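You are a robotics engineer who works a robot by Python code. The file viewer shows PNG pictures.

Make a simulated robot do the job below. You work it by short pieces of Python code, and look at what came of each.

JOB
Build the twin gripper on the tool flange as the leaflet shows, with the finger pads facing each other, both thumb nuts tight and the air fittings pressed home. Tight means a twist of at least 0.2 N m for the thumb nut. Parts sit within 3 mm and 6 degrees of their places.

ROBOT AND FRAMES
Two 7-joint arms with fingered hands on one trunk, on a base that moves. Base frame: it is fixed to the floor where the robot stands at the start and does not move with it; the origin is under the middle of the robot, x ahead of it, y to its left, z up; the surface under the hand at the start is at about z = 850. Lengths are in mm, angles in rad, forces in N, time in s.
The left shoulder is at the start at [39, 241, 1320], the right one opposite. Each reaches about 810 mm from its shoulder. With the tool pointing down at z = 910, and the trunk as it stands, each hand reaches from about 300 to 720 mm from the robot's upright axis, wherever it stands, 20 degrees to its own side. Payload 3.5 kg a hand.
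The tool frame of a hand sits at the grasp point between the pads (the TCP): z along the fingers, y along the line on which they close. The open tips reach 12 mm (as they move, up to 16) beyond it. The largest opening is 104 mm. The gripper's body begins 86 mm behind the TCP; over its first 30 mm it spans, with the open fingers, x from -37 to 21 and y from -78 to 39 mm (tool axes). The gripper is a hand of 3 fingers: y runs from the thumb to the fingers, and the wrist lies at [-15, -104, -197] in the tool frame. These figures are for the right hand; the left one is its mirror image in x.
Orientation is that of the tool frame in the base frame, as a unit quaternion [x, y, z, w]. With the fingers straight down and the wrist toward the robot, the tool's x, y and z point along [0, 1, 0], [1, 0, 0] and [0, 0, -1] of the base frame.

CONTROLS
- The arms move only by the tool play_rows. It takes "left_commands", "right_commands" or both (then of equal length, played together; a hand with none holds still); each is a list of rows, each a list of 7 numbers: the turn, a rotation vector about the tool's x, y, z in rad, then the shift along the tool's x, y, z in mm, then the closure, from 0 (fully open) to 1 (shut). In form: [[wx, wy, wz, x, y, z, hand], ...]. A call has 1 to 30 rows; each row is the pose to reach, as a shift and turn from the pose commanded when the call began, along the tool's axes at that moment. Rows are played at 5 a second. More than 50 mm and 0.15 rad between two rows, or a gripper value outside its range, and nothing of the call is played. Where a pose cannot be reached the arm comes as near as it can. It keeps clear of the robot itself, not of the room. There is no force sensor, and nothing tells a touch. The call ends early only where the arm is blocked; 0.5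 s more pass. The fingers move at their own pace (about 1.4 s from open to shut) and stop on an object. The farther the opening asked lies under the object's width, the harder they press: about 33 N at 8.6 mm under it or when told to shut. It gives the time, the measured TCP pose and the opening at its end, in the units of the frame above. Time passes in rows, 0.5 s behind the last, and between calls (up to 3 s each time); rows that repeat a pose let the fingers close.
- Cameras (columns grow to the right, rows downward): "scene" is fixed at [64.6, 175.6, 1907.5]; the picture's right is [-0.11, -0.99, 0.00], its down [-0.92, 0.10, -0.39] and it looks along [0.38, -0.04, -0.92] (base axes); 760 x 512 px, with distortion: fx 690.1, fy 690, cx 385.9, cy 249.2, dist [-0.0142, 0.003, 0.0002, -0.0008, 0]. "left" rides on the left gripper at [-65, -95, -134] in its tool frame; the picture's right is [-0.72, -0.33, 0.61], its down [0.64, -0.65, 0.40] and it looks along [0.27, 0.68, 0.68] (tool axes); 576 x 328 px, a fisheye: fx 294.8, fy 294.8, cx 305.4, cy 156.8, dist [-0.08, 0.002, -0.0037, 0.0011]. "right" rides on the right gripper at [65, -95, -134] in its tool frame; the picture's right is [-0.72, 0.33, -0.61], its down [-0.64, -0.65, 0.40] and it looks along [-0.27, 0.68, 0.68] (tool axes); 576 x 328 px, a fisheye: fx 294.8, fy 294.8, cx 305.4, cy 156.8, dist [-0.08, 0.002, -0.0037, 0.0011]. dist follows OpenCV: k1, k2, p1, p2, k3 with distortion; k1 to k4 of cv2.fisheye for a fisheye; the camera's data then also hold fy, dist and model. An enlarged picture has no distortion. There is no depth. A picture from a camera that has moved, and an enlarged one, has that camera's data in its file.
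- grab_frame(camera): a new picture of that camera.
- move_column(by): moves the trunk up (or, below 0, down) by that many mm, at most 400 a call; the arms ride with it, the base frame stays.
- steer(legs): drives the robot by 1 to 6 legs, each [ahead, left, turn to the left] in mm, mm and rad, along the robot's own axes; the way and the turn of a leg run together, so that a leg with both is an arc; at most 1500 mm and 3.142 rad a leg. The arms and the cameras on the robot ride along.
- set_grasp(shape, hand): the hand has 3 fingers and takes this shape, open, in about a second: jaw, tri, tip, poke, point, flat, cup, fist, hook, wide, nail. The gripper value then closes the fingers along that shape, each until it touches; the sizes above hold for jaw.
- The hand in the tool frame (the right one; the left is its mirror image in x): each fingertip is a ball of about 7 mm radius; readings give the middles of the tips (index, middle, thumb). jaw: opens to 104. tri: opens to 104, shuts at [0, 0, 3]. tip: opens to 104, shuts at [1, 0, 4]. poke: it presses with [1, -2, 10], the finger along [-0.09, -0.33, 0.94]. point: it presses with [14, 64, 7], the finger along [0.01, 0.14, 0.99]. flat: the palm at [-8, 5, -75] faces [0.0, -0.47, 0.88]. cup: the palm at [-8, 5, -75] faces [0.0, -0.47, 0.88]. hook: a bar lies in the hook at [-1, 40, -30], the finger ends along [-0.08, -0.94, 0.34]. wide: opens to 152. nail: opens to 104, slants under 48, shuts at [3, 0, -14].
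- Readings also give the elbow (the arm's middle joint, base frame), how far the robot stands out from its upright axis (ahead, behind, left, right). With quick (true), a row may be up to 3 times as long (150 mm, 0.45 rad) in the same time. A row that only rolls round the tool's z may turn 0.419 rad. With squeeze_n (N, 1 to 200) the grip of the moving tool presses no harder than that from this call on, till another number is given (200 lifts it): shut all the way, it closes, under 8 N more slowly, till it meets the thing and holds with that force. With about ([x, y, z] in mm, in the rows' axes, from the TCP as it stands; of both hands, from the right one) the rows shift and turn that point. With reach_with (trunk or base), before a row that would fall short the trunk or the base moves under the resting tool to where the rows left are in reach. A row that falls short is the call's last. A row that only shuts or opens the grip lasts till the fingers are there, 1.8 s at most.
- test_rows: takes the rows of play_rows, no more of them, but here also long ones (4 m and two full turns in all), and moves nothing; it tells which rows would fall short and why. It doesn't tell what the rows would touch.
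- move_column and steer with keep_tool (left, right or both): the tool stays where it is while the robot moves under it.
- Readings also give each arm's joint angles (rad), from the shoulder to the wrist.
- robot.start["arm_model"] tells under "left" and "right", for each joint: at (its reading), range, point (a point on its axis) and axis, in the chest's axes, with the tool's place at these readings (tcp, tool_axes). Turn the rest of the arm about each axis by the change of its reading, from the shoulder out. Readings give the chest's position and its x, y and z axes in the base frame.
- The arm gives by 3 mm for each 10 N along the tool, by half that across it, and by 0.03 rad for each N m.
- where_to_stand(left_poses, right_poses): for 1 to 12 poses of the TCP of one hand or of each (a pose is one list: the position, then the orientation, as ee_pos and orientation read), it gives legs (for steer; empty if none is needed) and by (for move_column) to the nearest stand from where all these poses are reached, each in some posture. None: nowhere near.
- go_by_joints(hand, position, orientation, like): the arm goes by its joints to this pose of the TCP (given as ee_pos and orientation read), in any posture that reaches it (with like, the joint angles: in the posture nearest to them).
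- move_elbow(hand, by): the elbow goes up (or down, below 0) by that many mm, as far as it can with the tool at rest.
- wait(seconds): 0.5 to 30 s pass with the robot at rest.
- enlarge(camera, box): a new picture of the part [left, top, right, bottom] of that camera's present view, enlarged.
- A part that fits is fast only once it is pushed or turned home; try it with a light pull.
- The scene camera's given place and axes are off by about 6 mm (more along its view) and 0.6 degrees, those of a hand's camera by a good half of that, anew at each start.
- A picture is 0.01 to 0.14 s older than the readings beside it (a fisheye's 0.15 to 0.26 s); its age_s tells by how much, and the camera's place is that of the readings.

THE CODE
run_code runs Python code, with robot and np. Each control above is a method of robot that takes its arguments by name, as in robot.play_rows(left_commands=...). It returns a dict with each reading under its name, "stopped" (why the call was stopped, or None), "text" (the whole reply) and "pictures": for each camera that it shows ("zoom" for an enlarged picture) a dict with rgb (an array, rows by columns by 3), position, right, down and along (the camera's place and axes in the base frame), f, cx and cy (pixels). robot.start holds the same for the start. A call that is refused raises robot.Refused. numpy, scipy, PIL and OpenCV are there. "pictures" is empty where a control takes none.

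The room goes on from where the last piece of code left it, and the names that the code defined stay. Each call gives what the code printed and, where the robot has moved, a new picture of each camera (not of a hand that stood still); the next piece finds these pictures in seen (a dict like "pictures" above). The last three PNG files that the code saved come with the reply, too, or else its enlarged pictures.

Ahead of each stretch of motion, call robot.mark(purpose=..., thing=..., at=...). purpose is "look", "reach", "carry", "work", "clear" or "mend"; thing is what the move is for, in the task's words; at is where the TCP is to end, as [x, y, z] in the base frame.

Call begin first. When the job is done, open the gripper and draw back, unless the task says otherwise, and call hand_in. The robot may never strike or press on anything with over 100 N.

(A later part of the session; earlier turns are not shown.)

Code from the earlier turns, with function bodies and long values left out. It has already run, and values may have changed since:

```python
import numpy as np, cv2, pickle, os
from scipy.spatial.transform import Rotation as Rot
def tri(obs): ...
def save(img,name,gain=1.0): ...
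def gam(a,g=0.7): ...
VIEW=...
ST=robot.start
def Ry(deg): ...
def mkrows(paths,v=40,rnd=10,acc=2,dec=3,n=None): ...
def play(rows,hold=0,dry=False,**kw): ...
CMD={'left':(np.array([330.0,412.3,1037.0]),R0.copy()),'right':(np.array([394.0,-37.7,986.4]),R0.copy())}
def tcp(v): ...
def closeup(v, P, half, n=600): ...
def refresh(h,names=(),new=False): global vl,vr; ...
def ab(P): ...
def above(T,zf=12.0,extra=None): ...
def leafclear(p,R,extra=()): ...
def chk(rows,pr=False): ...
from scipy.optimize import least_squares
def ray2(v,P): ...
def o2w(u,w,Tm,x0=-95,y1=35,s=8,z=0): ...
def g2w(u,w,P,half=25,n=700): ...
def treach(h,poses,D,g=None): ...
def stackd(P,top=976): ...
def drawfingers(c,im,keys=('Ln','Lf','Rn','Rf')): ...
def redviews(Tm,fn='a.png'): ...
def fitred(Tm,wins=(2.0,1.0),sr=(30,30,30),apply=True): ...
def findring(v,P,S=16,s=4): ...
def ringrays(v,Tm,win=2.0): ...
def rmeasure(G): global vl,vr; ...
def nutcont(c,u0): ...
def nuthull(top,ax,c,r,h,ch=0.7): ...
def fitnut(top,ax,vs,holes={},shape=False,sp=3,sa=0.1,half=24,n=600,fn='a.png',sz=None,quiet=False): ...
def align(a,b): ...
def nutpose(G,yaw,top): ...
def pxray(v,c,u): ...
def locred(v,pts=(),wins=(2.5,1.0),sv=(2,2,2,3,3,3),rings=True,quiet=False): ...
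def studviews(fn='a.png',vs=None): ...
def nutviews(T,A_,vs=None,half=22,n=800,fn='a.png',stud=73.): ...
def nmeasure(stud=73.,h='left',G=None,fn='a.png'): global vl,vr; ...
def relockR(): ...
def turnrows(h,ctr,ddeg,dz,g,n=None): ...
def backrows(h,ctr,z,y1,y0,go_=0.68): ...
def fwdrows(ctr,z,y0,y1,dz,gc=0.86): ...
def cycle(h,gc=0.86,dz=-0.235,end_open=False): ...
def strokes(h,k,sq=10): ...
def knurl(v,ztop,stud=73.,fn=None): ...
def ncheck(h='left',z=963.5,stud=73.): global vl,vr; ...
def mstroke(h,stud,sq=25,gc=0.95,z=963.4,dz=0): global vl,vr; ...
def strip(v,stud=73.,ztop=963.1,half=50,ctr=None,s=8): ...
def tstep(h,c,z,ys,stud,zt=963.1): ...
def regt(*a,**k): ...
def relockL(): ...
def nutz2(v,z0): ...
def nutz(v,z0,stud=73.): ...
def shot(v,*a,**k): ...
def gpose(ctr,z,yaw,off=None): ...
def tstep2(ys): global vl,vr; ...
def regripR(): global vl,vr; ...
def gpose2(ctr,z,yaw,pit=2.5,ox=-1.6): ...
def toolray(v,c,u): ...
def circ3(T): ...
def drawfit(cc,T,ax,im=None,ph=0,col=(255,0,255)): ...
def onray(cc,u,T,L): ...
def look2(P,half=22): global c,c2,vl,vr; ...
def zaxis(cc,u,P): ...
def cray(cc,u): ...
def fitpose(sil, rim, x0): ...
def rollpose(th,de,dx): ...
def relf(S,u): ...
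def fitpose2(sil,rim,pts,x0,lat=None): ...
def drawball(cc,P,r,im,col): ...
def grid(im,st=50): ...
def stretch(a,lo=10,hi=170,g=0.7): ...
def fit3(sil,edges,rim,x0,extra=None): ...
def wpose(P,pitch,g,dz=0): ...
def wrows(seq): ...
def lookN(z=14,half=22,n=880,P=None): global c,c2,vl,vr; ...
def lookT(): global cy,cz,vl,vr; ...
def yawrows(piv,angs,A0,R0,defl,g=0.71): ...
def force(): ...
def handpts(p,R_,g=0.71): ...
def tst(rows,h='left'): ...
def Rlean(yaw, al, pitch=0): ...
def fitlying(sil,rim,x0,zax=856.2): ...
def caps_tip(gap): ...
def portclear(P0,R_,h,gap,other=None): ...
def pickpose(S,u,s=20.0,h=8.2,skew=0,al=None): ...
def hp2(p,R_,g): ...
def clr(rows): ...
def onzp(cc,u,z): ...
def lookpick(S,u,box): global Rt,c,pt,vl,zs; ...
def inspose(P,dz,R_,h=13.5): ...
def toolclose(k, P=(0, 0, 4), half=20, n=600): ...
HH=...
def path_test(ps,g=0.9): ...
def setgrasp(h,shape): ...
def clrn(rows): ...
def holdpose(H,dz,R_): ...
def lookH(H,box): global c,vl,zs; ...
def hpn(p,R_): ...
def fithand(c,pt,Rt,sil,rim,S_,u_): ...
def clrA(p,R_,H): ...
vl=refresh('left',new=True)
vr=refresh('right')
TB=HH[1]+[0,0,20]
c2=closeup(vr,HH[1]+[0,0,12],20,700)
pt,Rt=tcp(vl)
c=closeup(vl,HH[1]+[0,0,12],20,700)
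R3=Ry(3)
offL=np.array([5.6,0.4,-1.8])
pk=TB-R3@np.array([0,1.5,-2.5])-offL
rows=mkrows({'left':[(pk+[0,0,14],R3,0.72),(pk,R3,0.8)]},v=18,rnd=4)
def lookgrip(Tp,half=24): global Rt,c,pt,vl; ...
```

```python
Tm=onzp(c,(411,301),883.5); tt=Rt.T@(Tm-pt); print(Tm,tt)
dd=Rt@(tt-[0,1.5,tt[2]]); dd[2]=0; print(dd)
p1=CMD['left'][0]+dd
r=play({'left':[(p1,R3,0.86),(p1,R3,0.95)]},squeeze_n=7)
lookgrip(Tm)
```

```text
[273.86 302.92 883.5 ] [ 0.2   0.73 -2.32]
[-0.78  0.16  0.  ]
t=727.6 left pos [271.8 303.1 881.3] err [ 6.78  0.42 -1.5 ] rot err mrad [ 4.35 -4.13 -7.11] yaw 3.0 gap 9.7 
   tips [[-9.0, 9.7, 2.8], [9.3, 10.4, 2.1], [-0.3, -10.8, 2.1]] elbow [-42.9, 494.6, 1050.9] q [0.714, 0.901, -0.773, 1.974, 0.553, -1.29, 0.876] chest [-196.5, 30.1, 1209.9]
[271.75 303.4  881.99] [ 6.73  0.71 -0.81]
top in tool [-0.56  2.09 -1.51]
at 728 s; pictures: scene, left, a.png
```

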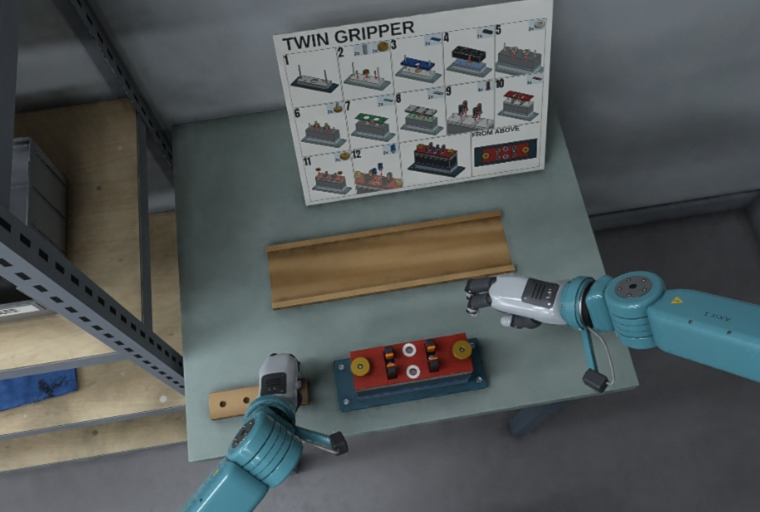

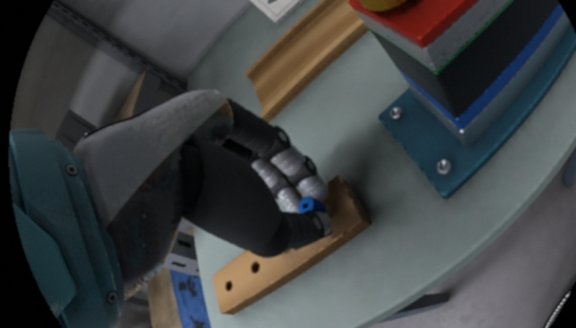

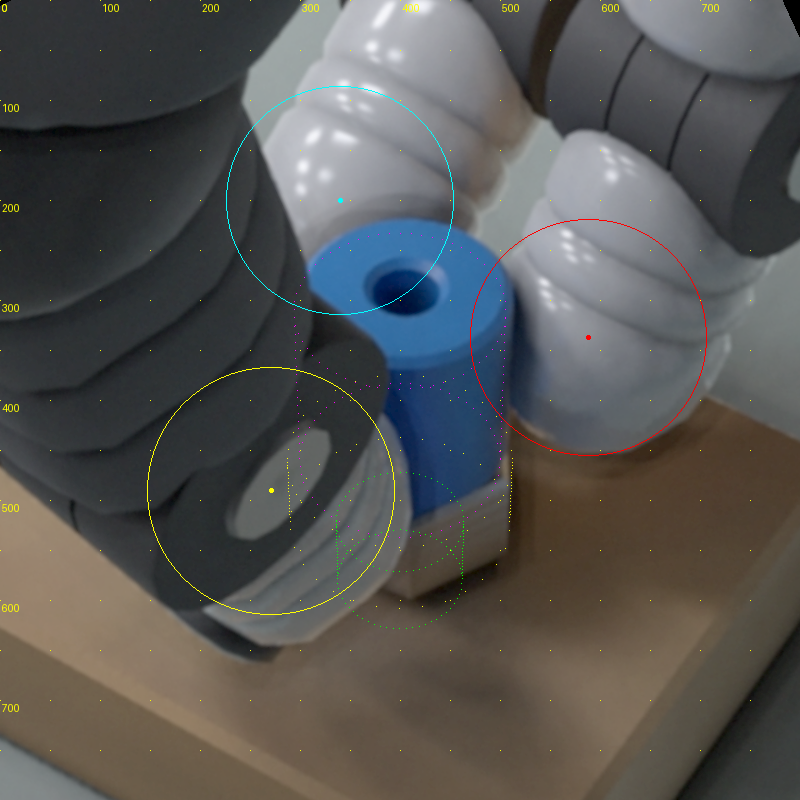

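```python
robot.mark(purpose='carry',thing='air fitting B, into the far port of the red cover',at=[296,121,967])
p1=CMD['left'][0]
r=play({'left':[(p1+[0,0,dz],R3,0.95) for dz in (2,6,13,22)]})
lookgrip(Tm+[0,0,22])
```

```text
t=728.8 left pos [272.3 302.7 903.2] err [ 7.28  0.02 -1.6 ] rot err mrad [ 4.35 -4.13 -7.11] yaw 3.0 gap 7.5 
   tips [[-9.2, 9.7, 4.0], [9.2, 8.3, 3.2], [0.0, -10.1, 1.7]] elbow [-39.8, 497.7, 1055.3] q [0.749, 0.908, -0.754, 2.005, 0.592, -1.346, 0.869] chest [-196.5, 30.1, 1209.9]
[272.59 301.48 901.91] [ 7.57 -1.2  -2.89]
top in tool [ 1.39  1.34 -3.59]
at 729 s; pictures: scene, left, a.png
```

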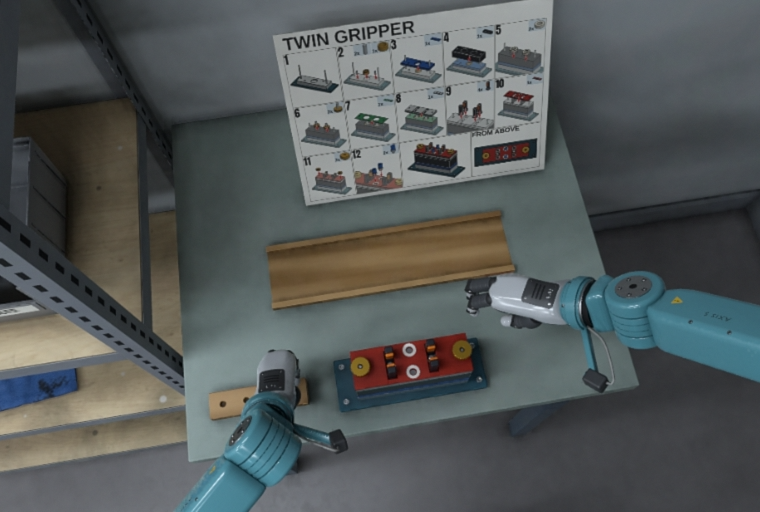

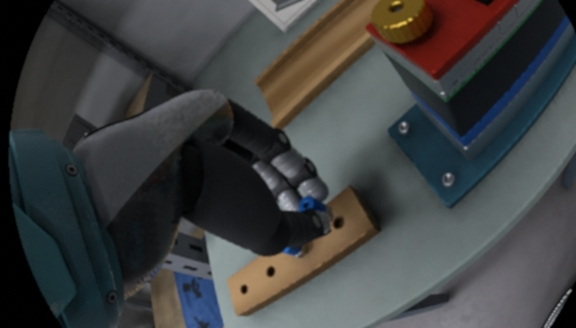

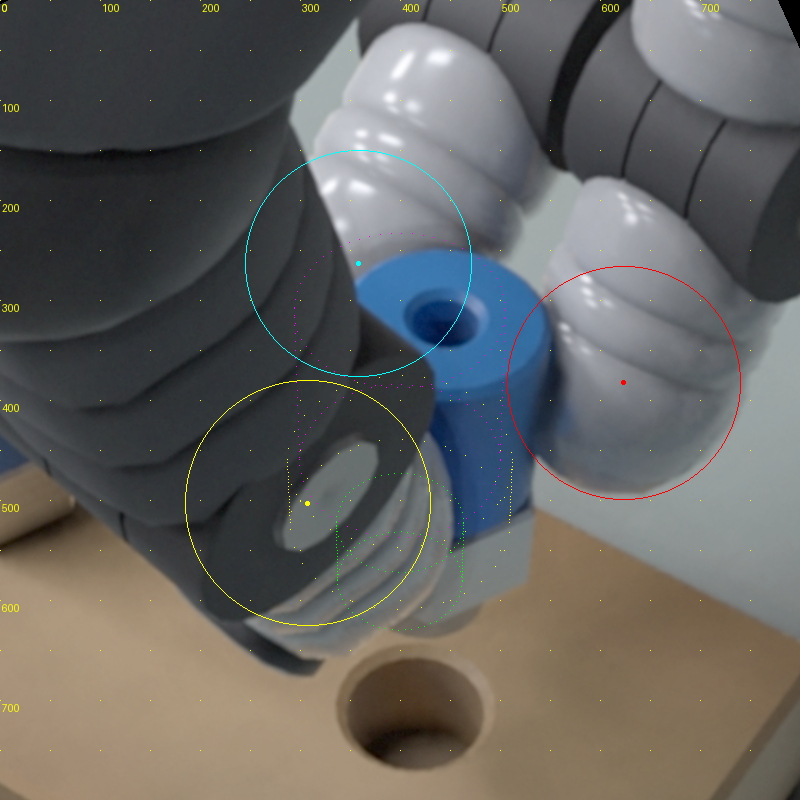

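```python
vl=refresh('left'); vr=refresh('right')
P_=Tm+[0,0,22-11]
c=closeup(vl,P_,20,700); c2=closeup(vr,P_,20,700)
save(np.hstack([np.array(grid(gam(c['rgb'],0.6))),np.array(grid(gam(c2['rgb'],0.6)))]),'a.png')
```

```text
at 729 s; pictures: a.png
```

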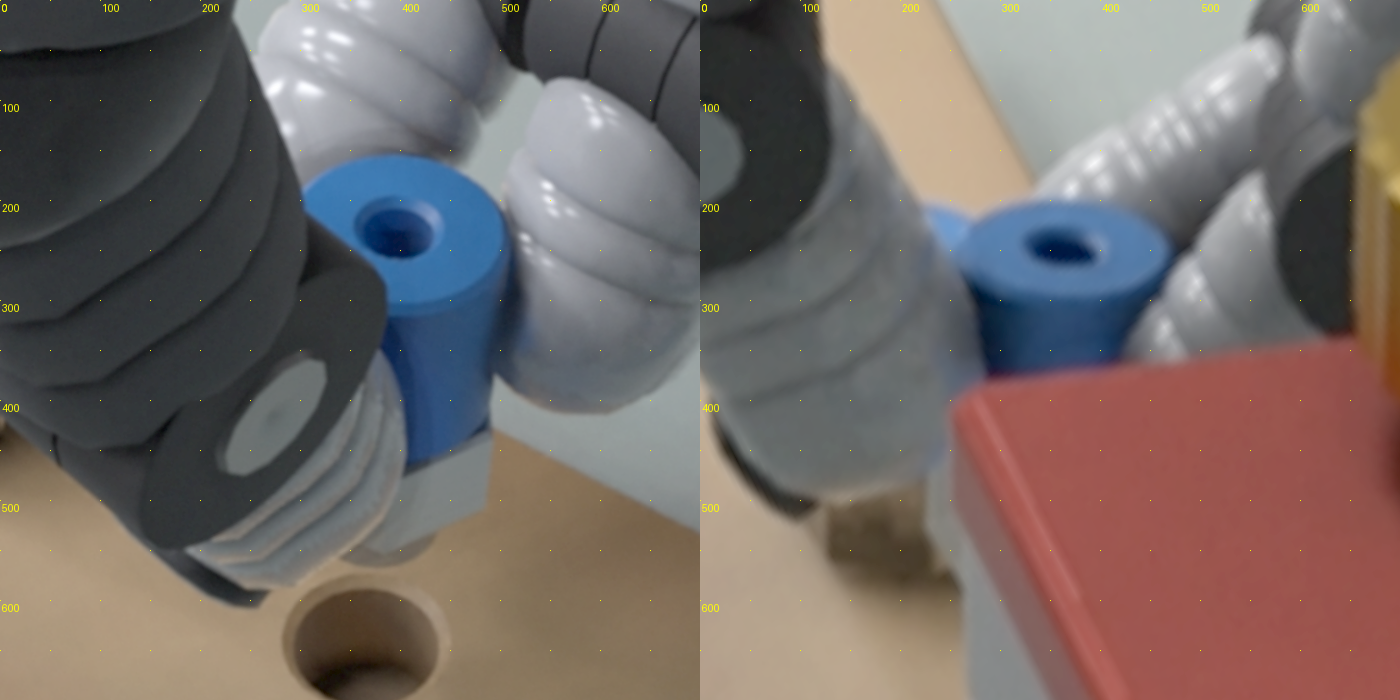

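```python
PF=np.array([298.18,122.55,948.8]); PN=np.array([266.23,120.82,948.8])
offP=np.array([6.0,-0.5,-1.3])
p0=CMD['left'][0]
pF=PF+[0,0,10]-np.array([1.0,0,-23.5])-offP; print(pF)
rows=mkrows({'left':[(np.array([268,285,975.]),R3,0.95),(np.array([278,215,1014.]),R3,0.95),(np.r_[pF[:2],1014.],R3,0.95),(pF,R3,0.95)]},v=70,rnd=22,acc=3,dec=4)
L_=rows['left']; print(len(L_)); print([tuple(int(x) for x in np.round(p)) for p,_,_ in L_]); print(chk(L_))
print(tst(L_[:30])[:300])
```

```text
[291.18 123.05 983.6 ]
7
[(266, 299, 918), (267, 288, 955), (274, 245, 997), (283, 181, 1014), (289, 137, 1009), (291, 125, 992), (291, 123, 984)]
(7, np.float64(344.0), np.float64(389.0), np.float64(209.0), np.float64(286.0))
every row is in reach
left fingertips at the last pose, as now bent (base frame): [[307.0, 114.0, 977.0], [305.0, 132.0, 978.0], [287.0, 122.0, 979.0]]
at 729 s; pictures: scene
```

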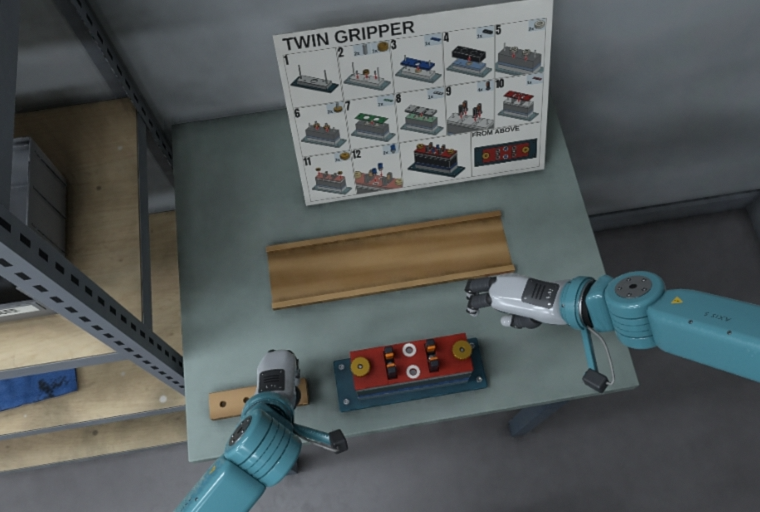

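```python
rows=mkrows({'left':[(np.array([268,285,975.]),R3,0.95),(np.array([278,215,1014.]),R3,0.95),(np.r_[pF[:2],1014.],R3,0.95),(pF,R3,0.95)]},v=20,rnd=14,acc=3,dec=4)
L_=rows['left']; print(len(L_)); print([tuple(int(x) for x in np.round(p)) for p,_,_ in L_])
r=play(rows)
look2(PF+[0,0,16],24)
```

```text
18
[(265, 302, 908), (266, 300, 917), (266, 296, 933), (267, 291, 951), (268, 284, 968), (270, 273, 981), (272, 257, 991), (274, 240, 1000), (277, 224, 1008), (279, 206, 1013), (282, 187, 1014), (285, 168, 1014), (287, 150, 1014), (290, 133, 1011), (291, 125, 1003), (291, 123, 993), (291, 123, 986), (291, 123, 984)]
t=732.7 left pos [296.2 123.2 981.4] err [ 5.02  0.15 -2.2 ] rot err mrad [ 4.35 -4.13 -4.28] yaw 3.0 gap 6.5 
   tips [[-9.2, 8.9, 3.1], [9.2, 8.3, 3.2], [0.0, -10.6, 3.2]] elbow [76.2, 361.4, 1063.3] q [1.112, 0.379, -0.948, 1.864, 0.483, -1.765, 1.033] chest [-196.5, 30.1, 1210.2]
L417 e [-0.71  0.13  2.87 -0.25 -1.13  1.52] tcp-cmd [ 4.7  -0.33 -0.59] rings [0.69, 1.0] long1:23:-0.15 short1:10:0.10 long-1:40:0.00 short-1:7:0.05 pts [0.01, 0.04]
R418 e [-0.1   0.29  0.49 -1.12 -0.2  -0.04] tcp-cmd [ 4.05 -0.23  0.16] rings [0.52, 0.81] long1:15:0.00 short1:16:0.00 long-1:40:0.20 short-1:11:-0.15 pts [0.05]
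at 733 s; pictures: scene, left, a.png
```

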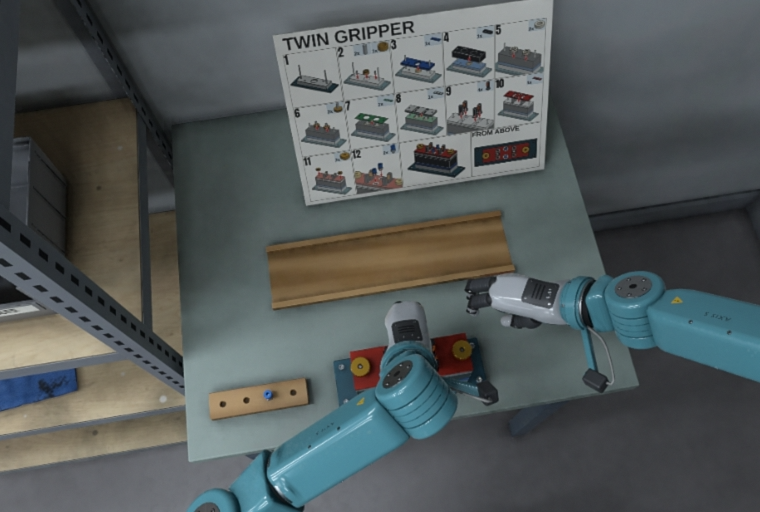

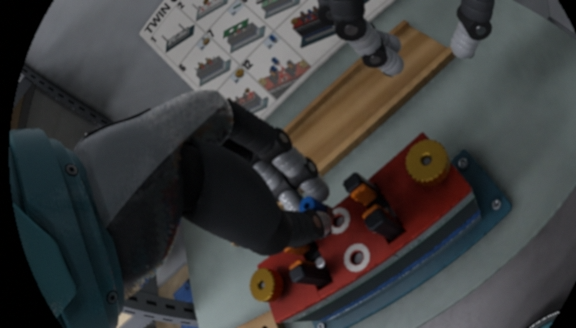

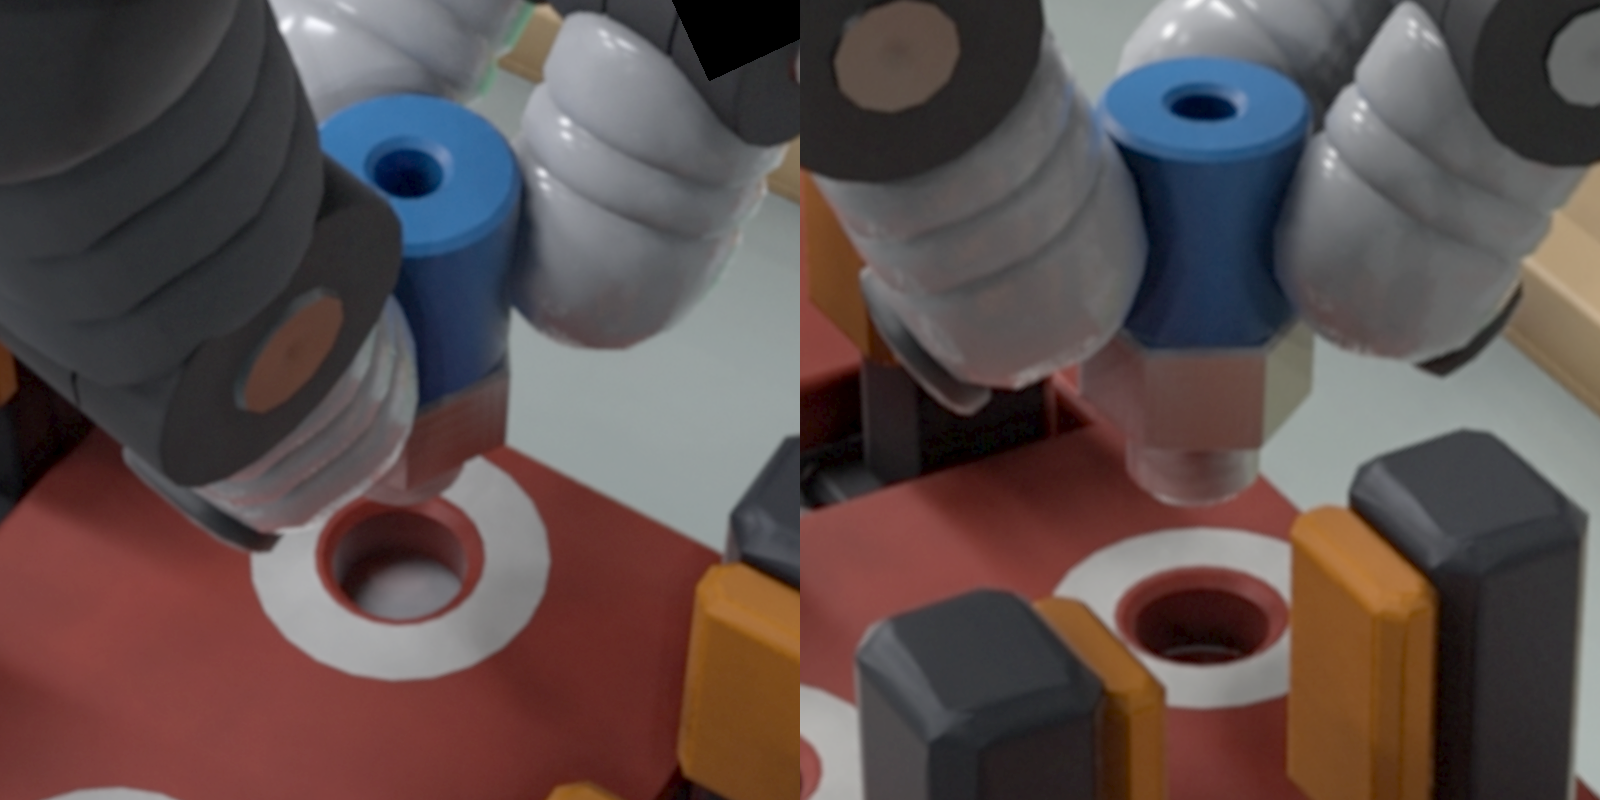

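```python
def fitup(top,sil,rim,T0):
    def fr(x):
        ax=np.array([x[3],x[4],-1.]); ax/=np.linalg.norm(ax); return x[:3],ax
    def f(x):
        Tt,ax=fr(x); r=[]; n=np.cross(ax,[0,1.,0]); n/=np.linalg.norm(n); l=np.cross(ax,n); t=np.linspace(0,2*np.pi,1440)
        for cc,px in top:
            o,d=cray(cc,px); r+=list(np.cross(Tt-o,d))
        for cc,px,rad in sil:
            o,d=cray(cc,px); m=np.cross(d,ax); m/=np.linalg.norm(m); r.append(abs((o-Tt)@m)-rad)
        for cc,px,s,rad in rim:
            o,d=cray(cc,px); Q=Tt+s*ax+rad*(np.cos(t)[:,None]*n+np.sin(t)[:,None]*l); r.append(np.linalg.norm(np.cross(Q-o,d),axis=1).min())
        return np.array(r)
    q=least_squares(f,np.r_[T0,0.001,0.001],x_scale=[1,1,1,.05,.05],diff_step=None); Tt,ax=fr(q.x); print(q.fun.round(2)); print('top',Tt,'tilt deg',np.degrees(ax[:2]),'spigot',Tt+25.5*ax); return Tt,ax
Tt,ax=fitup([(c,(409,168)),(c2,(405,101))],[(c2,(327,460),4),(c2,(458,465),4),(c,(465,468),4),(c,(508,350),6.05)],[(c2,(393,505),25.5,3.2),(c,(408,503),24.7,4)],PF+[0,0,36])
print(Tt+25.5*ax-PF, tri([(c,(400,557)),(c2,(403,614))]))
save(np.hstack([np.array(drawfit(c,Tt,ax)),np.array(drawfit(c2,Tt,ax))]),'a.png')
```

```text
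[ 0.   -0.01  0.    0.02  0.    0.02 -0.02 -0.07 -0.01  0.07  0.09  0.09]
top [298.25 121.99 985.48] tilt deg [-1.91  0.04] spigot [297.4  122.01 960.  ]
Traceback (most recent call last):
  File "code431", line 15, in <module>
    print(Tt+25.5*ax-PF, tri([(c,(400,557)),(c2,(403,614))]))
                         ~~~^^^^^^^^^^^^^^^^^^^^^^^^^^^^^^^^
TypeError: float() argument must be a string or a real number, not 'dict'
at 733 s; pictures: none, as the robot has not moved
```

```python
print(onzp(c,(400,557),948.8),onzp(c2,(403,614),948.8), Tt+25.5*ax-PF)
pt,Rt=tcp(vl); print(pt, Rt.T@(Tt-pt))
save(np.hstack([np.array(drawfit(c,Tt,ax)),np.array(drawfit(c2,Tt,ax))]),'a.png')
```

```text
[298.19 122.56 948.8 ] [298.49 122.75 948.8 ] [-0.78 -0.54 11.2 ]
[295.88 122.72 983.01] [-0.84  2.34 -2.47]
at 733 s; pictures: a.png
```

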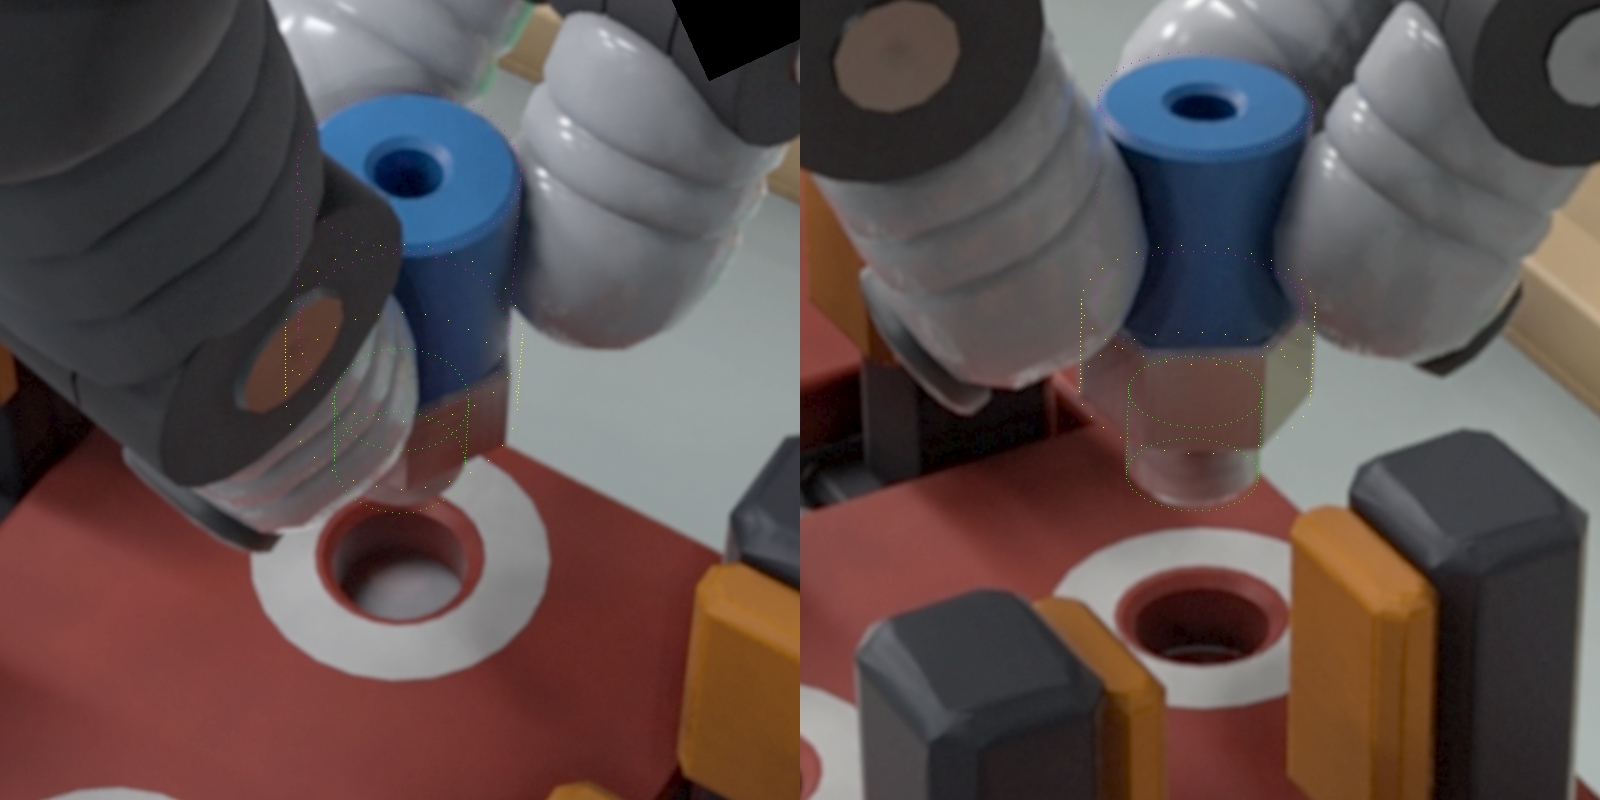

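```python
p1=CMD['left'][0]+[0.7,0.6,0]
r=play({'left':[(p1+[0,0,-dz],R3,0.95) for dz in (4,8,10.3)]})
look2(PF+[0,0,11],22)
```

```text
t=733.7 left pos [298.1 122.2 971.6] err [ 6.22 -1.45 -1.7 ] rot err mrad [ 4.35 -4.13 -7.11] yaw 3.0 gap 6.5 
   tips [[-9.2, 8.9, 3.1], [9.2, 8.3, 3.2], [0.0, -10.6, 3.2]] elbow [70.7, 360.3, 1060.0] q [1.096, 0.382, -0.956, 1.855, 0.468, -1.742, 1.033] chest [-196.5, 30.1, 1210.2]
L419 e [-0.51  0.12  0.35 -0.21 -1.51  1.15] tcp-cmd [ 4.94 -0.33 -0.64] rings [0.56, 1.0] long1:19:-0.20 short1:9:0.05 long-1:39:0.05 short-1:9:0.10 pts [0.06]
R420 e [ 0.08  0.18  0.52 -1.4  -0.04  0.69] tcp-cmd [ 4.16 -0.29  0.15] rings [0.36, 0.81] long1:14:-0.02 short1:16:0.00 long-1:40:0.20 short-1:10:-0.15 pts [0.09]
at 734 s; pictures: scene, left, a.png
```

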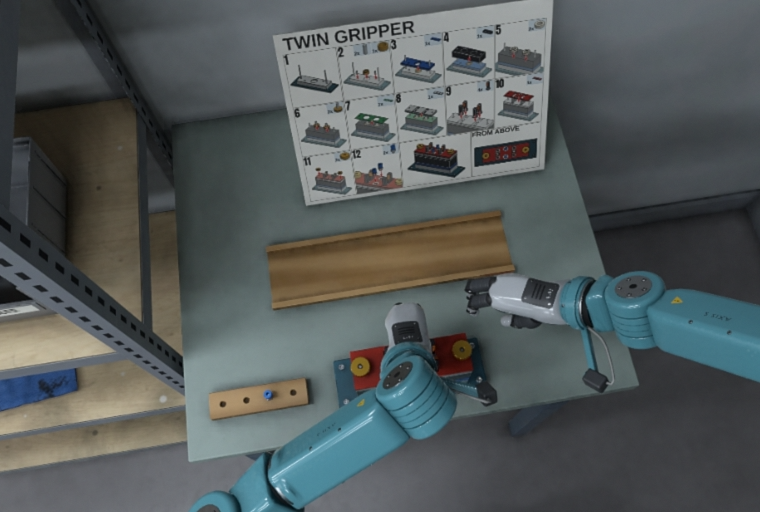

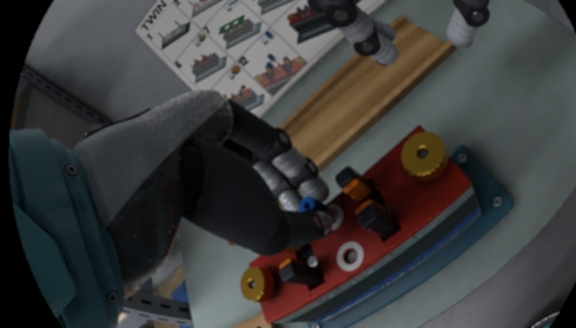

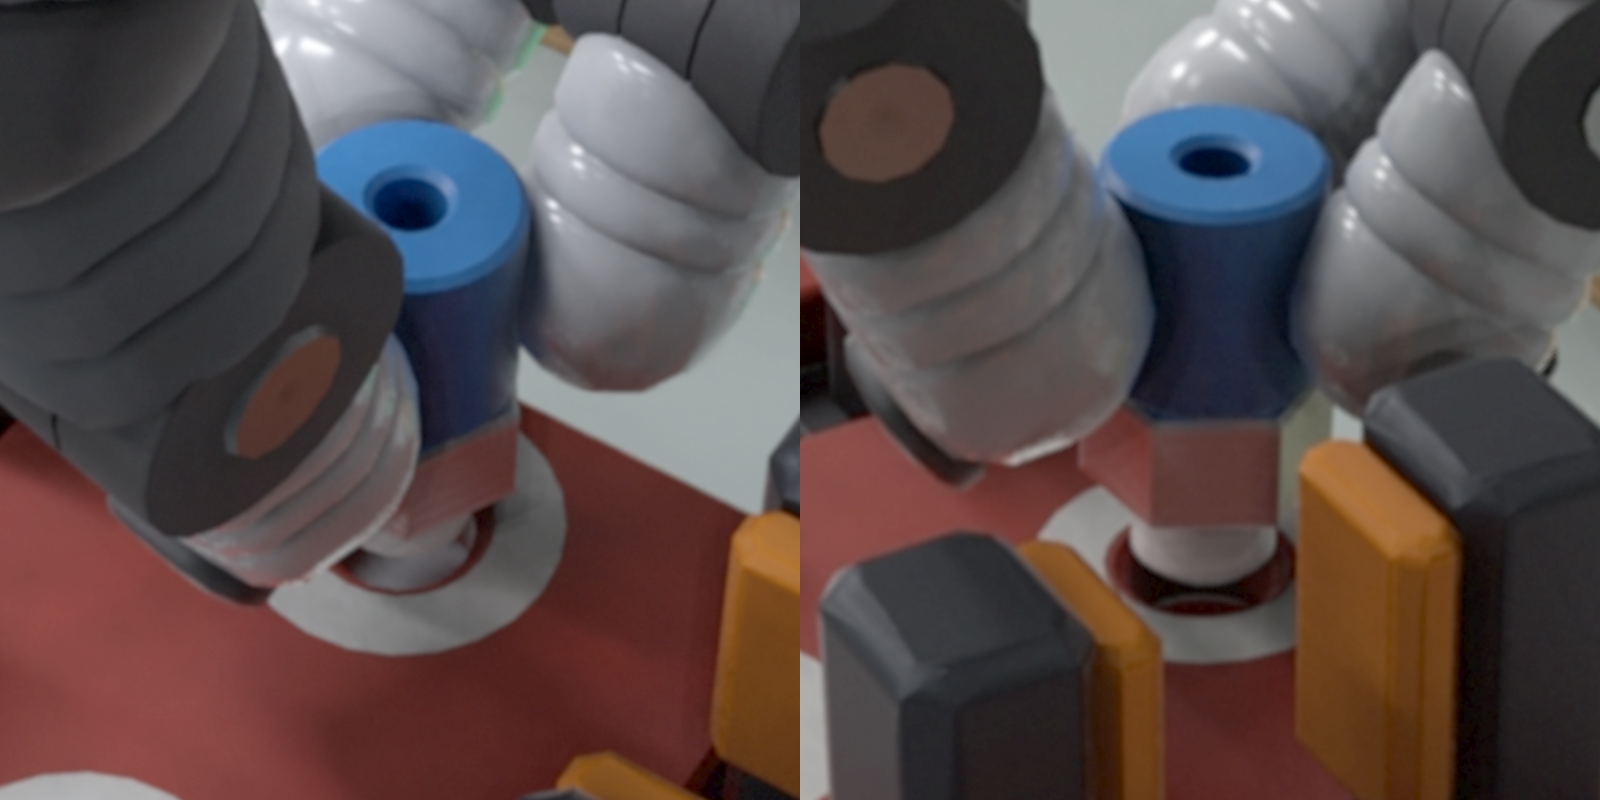

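```python
def tri2(obs):
    A=np.zeros((3,3)); b=np.zeros(3)
    for cc,px in obs:
        o,d=cray(cc,px); M=np.eye(3)-np.outer(d,d); A+=M; b+=M@o
    return np.linalg.solve(A,b)
Tt=tri2([(c,(410,196)),(c2,(415,156))]); print(Tt-PF)
p1=CMD['left'][0]; dzt=Tt[2]-968.7
r=play({'left':[(p1+[-0.2*k,0,-dzt*k],R3,0.95) for k in (0.35,0.7,1.0)]})
look2(PF+[0,0,11],22)
```

```text
[ 1.07  0.19 26.29]
t=734.5 left pos [296.2 123.5 964.6] err [ 4.52 -0.15 -2.31] rot err mrad [ 4.35 -4.13 -7.11] yaw 3.0 gap 6.6 
   tips [[-9.2, 8.9, 3.1], [9.2, 8.3, 3.2], [-0.6, -9.9, 3.6]] elbow [70.4, 361.6, 1055.1] q [1.082, 0.386, -0.962, 1.854, 0.457, -1.728, 1.035] chest [-196.8, 30.1, 1210.2]
L421 e [ 0.86 -0.46  1.07 -1.13 -2.36  0.92] tcp-cmd [ 5.02 -0.51 -1.28] rings [0.47, 1.0] long1:18:-0.25 short1:9:0.00 long-1:39:0.05 short-1:9:0.00 pts [0.04]
R422 e [-0.05  0.27  0.38 -0.95 -0.22 -0.39] tcp-cmd [ 3.95 -0.28  0.18] rings [0.24, 0.81] long1:15:0.00 short1:16:0.03 long-1:40:0.18 short-1:9:-0.10 pts [0.05]
at 735 s; pictures: scene, left, a.png
```

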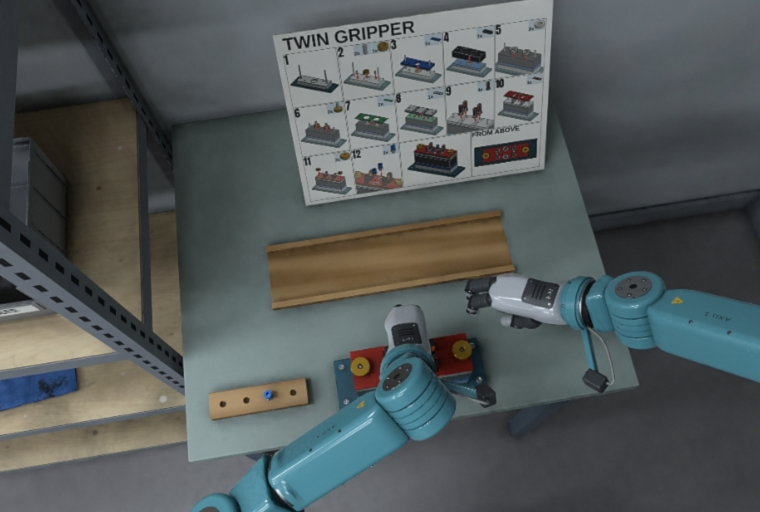

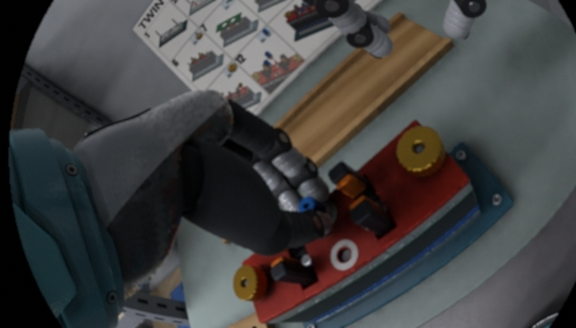

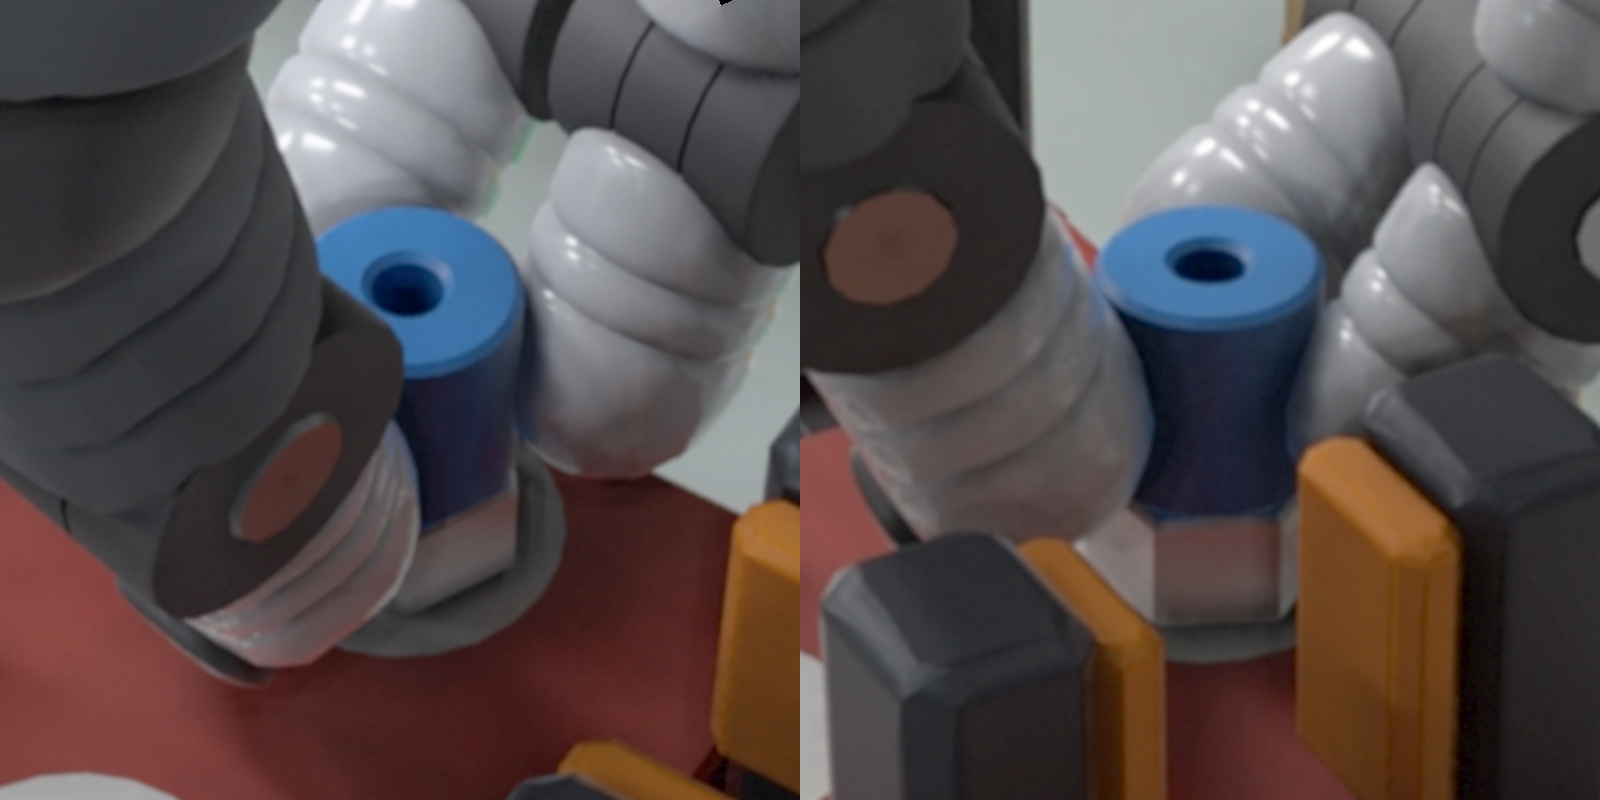

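```python
Tt=tri2([(c,(408,284)),(c2,(408,260))]); print(Tt-PF)
fa=np.array([0.09,-0.33,0.94]); fa/=np.linalg.norm(fa)
w=np.cross(R3@fa,[0,0,-1.]); RPk=Rot.from_rotvec(w/np.linalg.norm(w)*np.arcsin(np.linalg.norm(w))).as_matrix()@R3; print(RPk@fa)
tipP=np.array([-1,-2,3.])   # ball centre, to be read
p1=CMD['left'][0]
robot.mark(purpose='clear',thing='air fitting B, set in the far port',at=[297,123,1003])
r=play({'left':[(p1,R3,0.84)]})
look2(PF+[0,0,11],22)
```

```text
[ 0.38 -0.23 20.12]
[-0.  0. -1.]
t=735.7 left pos [296.4 122.7 964.9] err [ 4.72 -0.95 -2.01] rot err mrad [ 4.35 -4.13 -7.11] yaw 3.0 gap 15.0 
   tips [[-8.3, 14.9, 3.3], [9.0, 15.4, 3.8], [-0.4, -15.9, 3.7]] elbow [69.4, 360.0, 1052.5] q [1.08, 0.386, -0.963, 1.854, 0.457, -1.726, 1.035] chest [-196.6, 30.1, 1210.2]
L423 e [-1.08 -1.1   0.41 -1.32 -0.94  1.62] tcp-cmd [ 4.86 -0.5  -2.68] rings [0.44, 1.0] long1:20:-0.07 short1:9:0.05 long-1:39:-0.10 short-1:9:0.00 pts [0.04]
R424 e [-0.19  0.25  0.4  -1.21 -0.17 -0.46] tcp-cmd [ 4.   -0.33  0.16] rings [0.26, 0.81] long1:16:-0.02 short1:16:0.05 long-1:40:0.18 short-1:7:-0.10 pts [0.05]
at 736 s; pictures: scene, left, a.png
```

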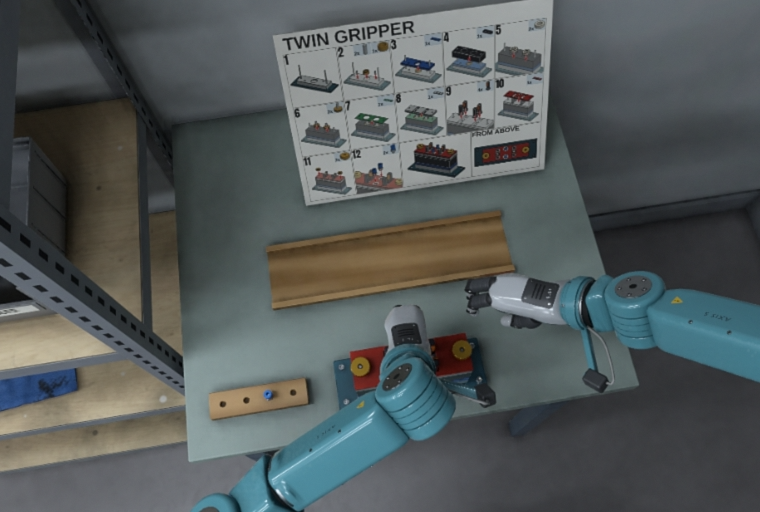

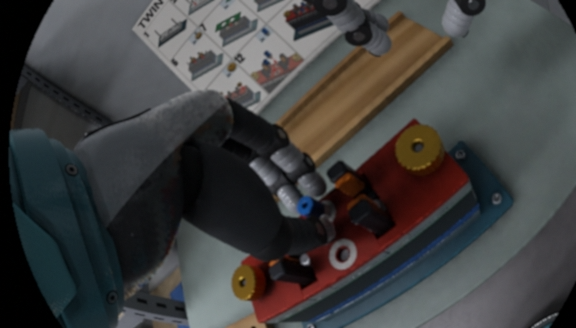

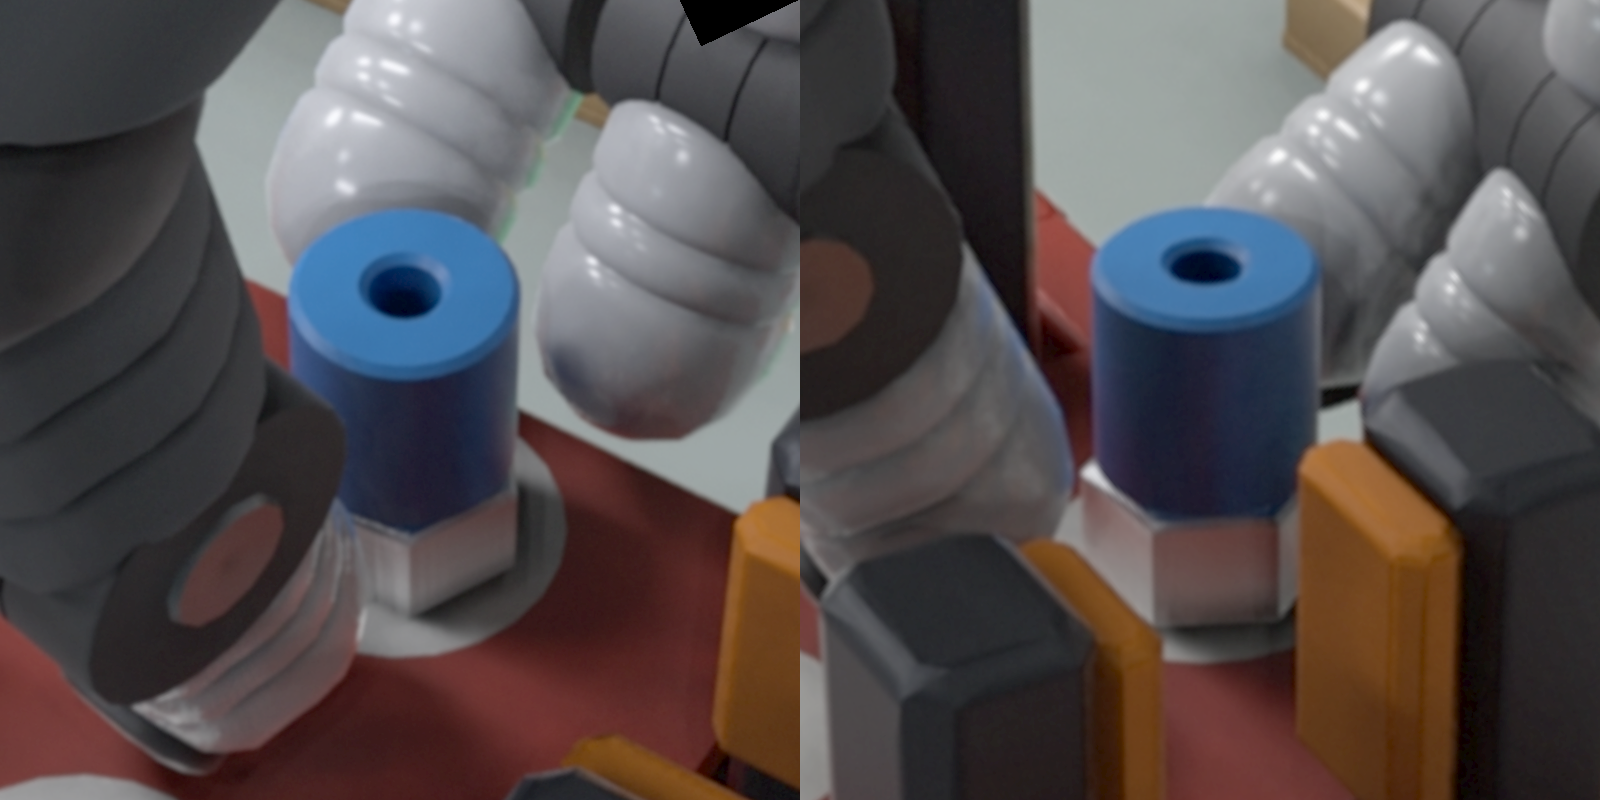

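```python
TF=tri2([(c,(404,285)),(c2,(405,261))]); print(TF-PF)
offP=np.array([4.9,-0.5,-1.3])
pP=TF+[0,0,7]-RPk@tipP-offP; print(pP)
rows=mkrows({'left':[(p1+[0,0,20],R3,0.84),(np.r_[pP[:2],1004.],RPk,0.84)]},v=12,rnd=6)
print([tuple(int(x) for x in np.round(p)) for p,_,_ in rows['left']]); print(tst(rows['left'])[:100], chk(rows['left']))
r=play(rows)
robot.mark(purpose='reach',thing='top of air fitting B in the far port, with one finger',at=list(np.round(pP+offP,1)))
setgrasp('left','poke')
```

```text
[ 0.29 -0.05 19.97]
[294.41 124.34 980.46]
[(292, 124, 970), (292, 124, 979), (292, 124, 987), (292, 124, 989), (292, 124, 991), (293, 124, 993), (293, 124, 995), (293, 124, 997), (294, 124, 999), (294, 124, 1001), (294, 124, 1003), (294, 124, 1004), (294, 124, 1004)]
every row is in reach
left fingertips at the last pose, as now bent (base frame): [[316.0, 116.0, 10 (13, np.float64(334.0), np.float64(390.0), np.float64(214.0), np.float64(299.0))
t=738.6 left pos [ 299.1  124.4 1000.1] err [ 4.69  0.06 -3.9 ] rot err mrad [ 1.63 -2.42 -6.02] yaw 3.9 gap 15.5 
   tips [[-8.3, 14.9, 3.3], [9.0, 15.4, 3.8], [-0.4, -15.9, 3.7]] elbow [47.9, 392.4, 1043.6] q [1.007, 0.496, -1.002, 2.101, 0.176, -1.602, 1.171] chest [-196.6, 30.1, 1210.3]
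None [[-1.7, 3.7, 4.6], [8.5, -2.3, -43.8], [-11.1, 0.6, -37.6]] 0.0
at 740 s; pictures: scene, left
```

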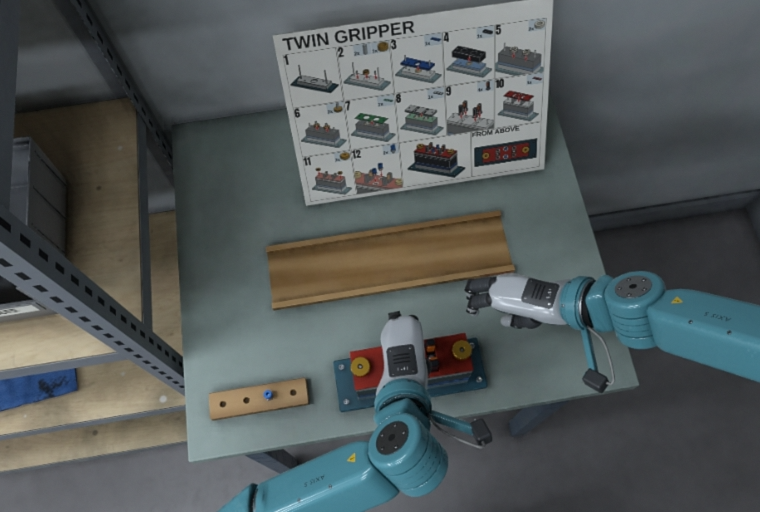

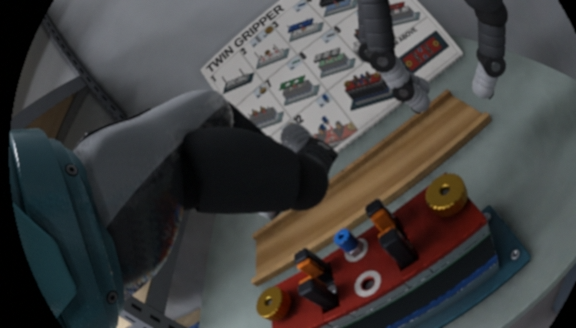

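```python
r=robot.grab_frame(camera='right'); print({k:v for k,v in r.items() if 'finger' in k})
vr=refresh('right'); locred(vr,wins=(2,1.0)); vl=refresh('left',new=True); locred(vl,wins=(4,2,1.0))
pt,Rt=tcp(vl)
c2=closeup(vr,TF+[0,0,30],60,800); im=gam(c2['rgb'],0.6)
im=drawfit(c2,TF,[0,0,-1])
for tp,col in zip(ST['left_fingertips'],((255,0,0),(0,255,255),(255,255,0))): im=drawball(c2,pt+Rt@np.array(tp),7,im,col)
c=closeup(vl,TF+[0,0,15],45,800); im1=drawfit(c,TF,[0,0,-1]); im1=drawball(c,pt+Rt@np.array(ST['left_fingertips'][0]),7,im1,(255,0,0))
save(np.hstack([np.array(im1),np.array(grid(im))]),'a.png'); print(pt+Rt@np.array(ST['left_fingertips'][0])-TF)
```

```text
{}
R425 e [-0.02  0.14  0.5  -1.2  -0.25  0.72] tcp-cmd [ 4.08 -0.29  0.17] rings [0.2, 0.81] long1:18:-0.07 short1:16:0.00 long-1:40:0.13 short-1:12:-0.15 pts [0.11]
L426 e [-0.57 -1.71  0.72  4.19  0.6   2.21] tcp-cmd [ 4.09 -0.54 -2.08] rings [0.63, 0.97] long1:28:0.00 short1:7:0.00 long-1:28:0.10 short-1:5:-0.55 pts [0.14, 0.15]
[ 5.13 -0.47 30.2 ]
at 740 s; pictures: a.png
```

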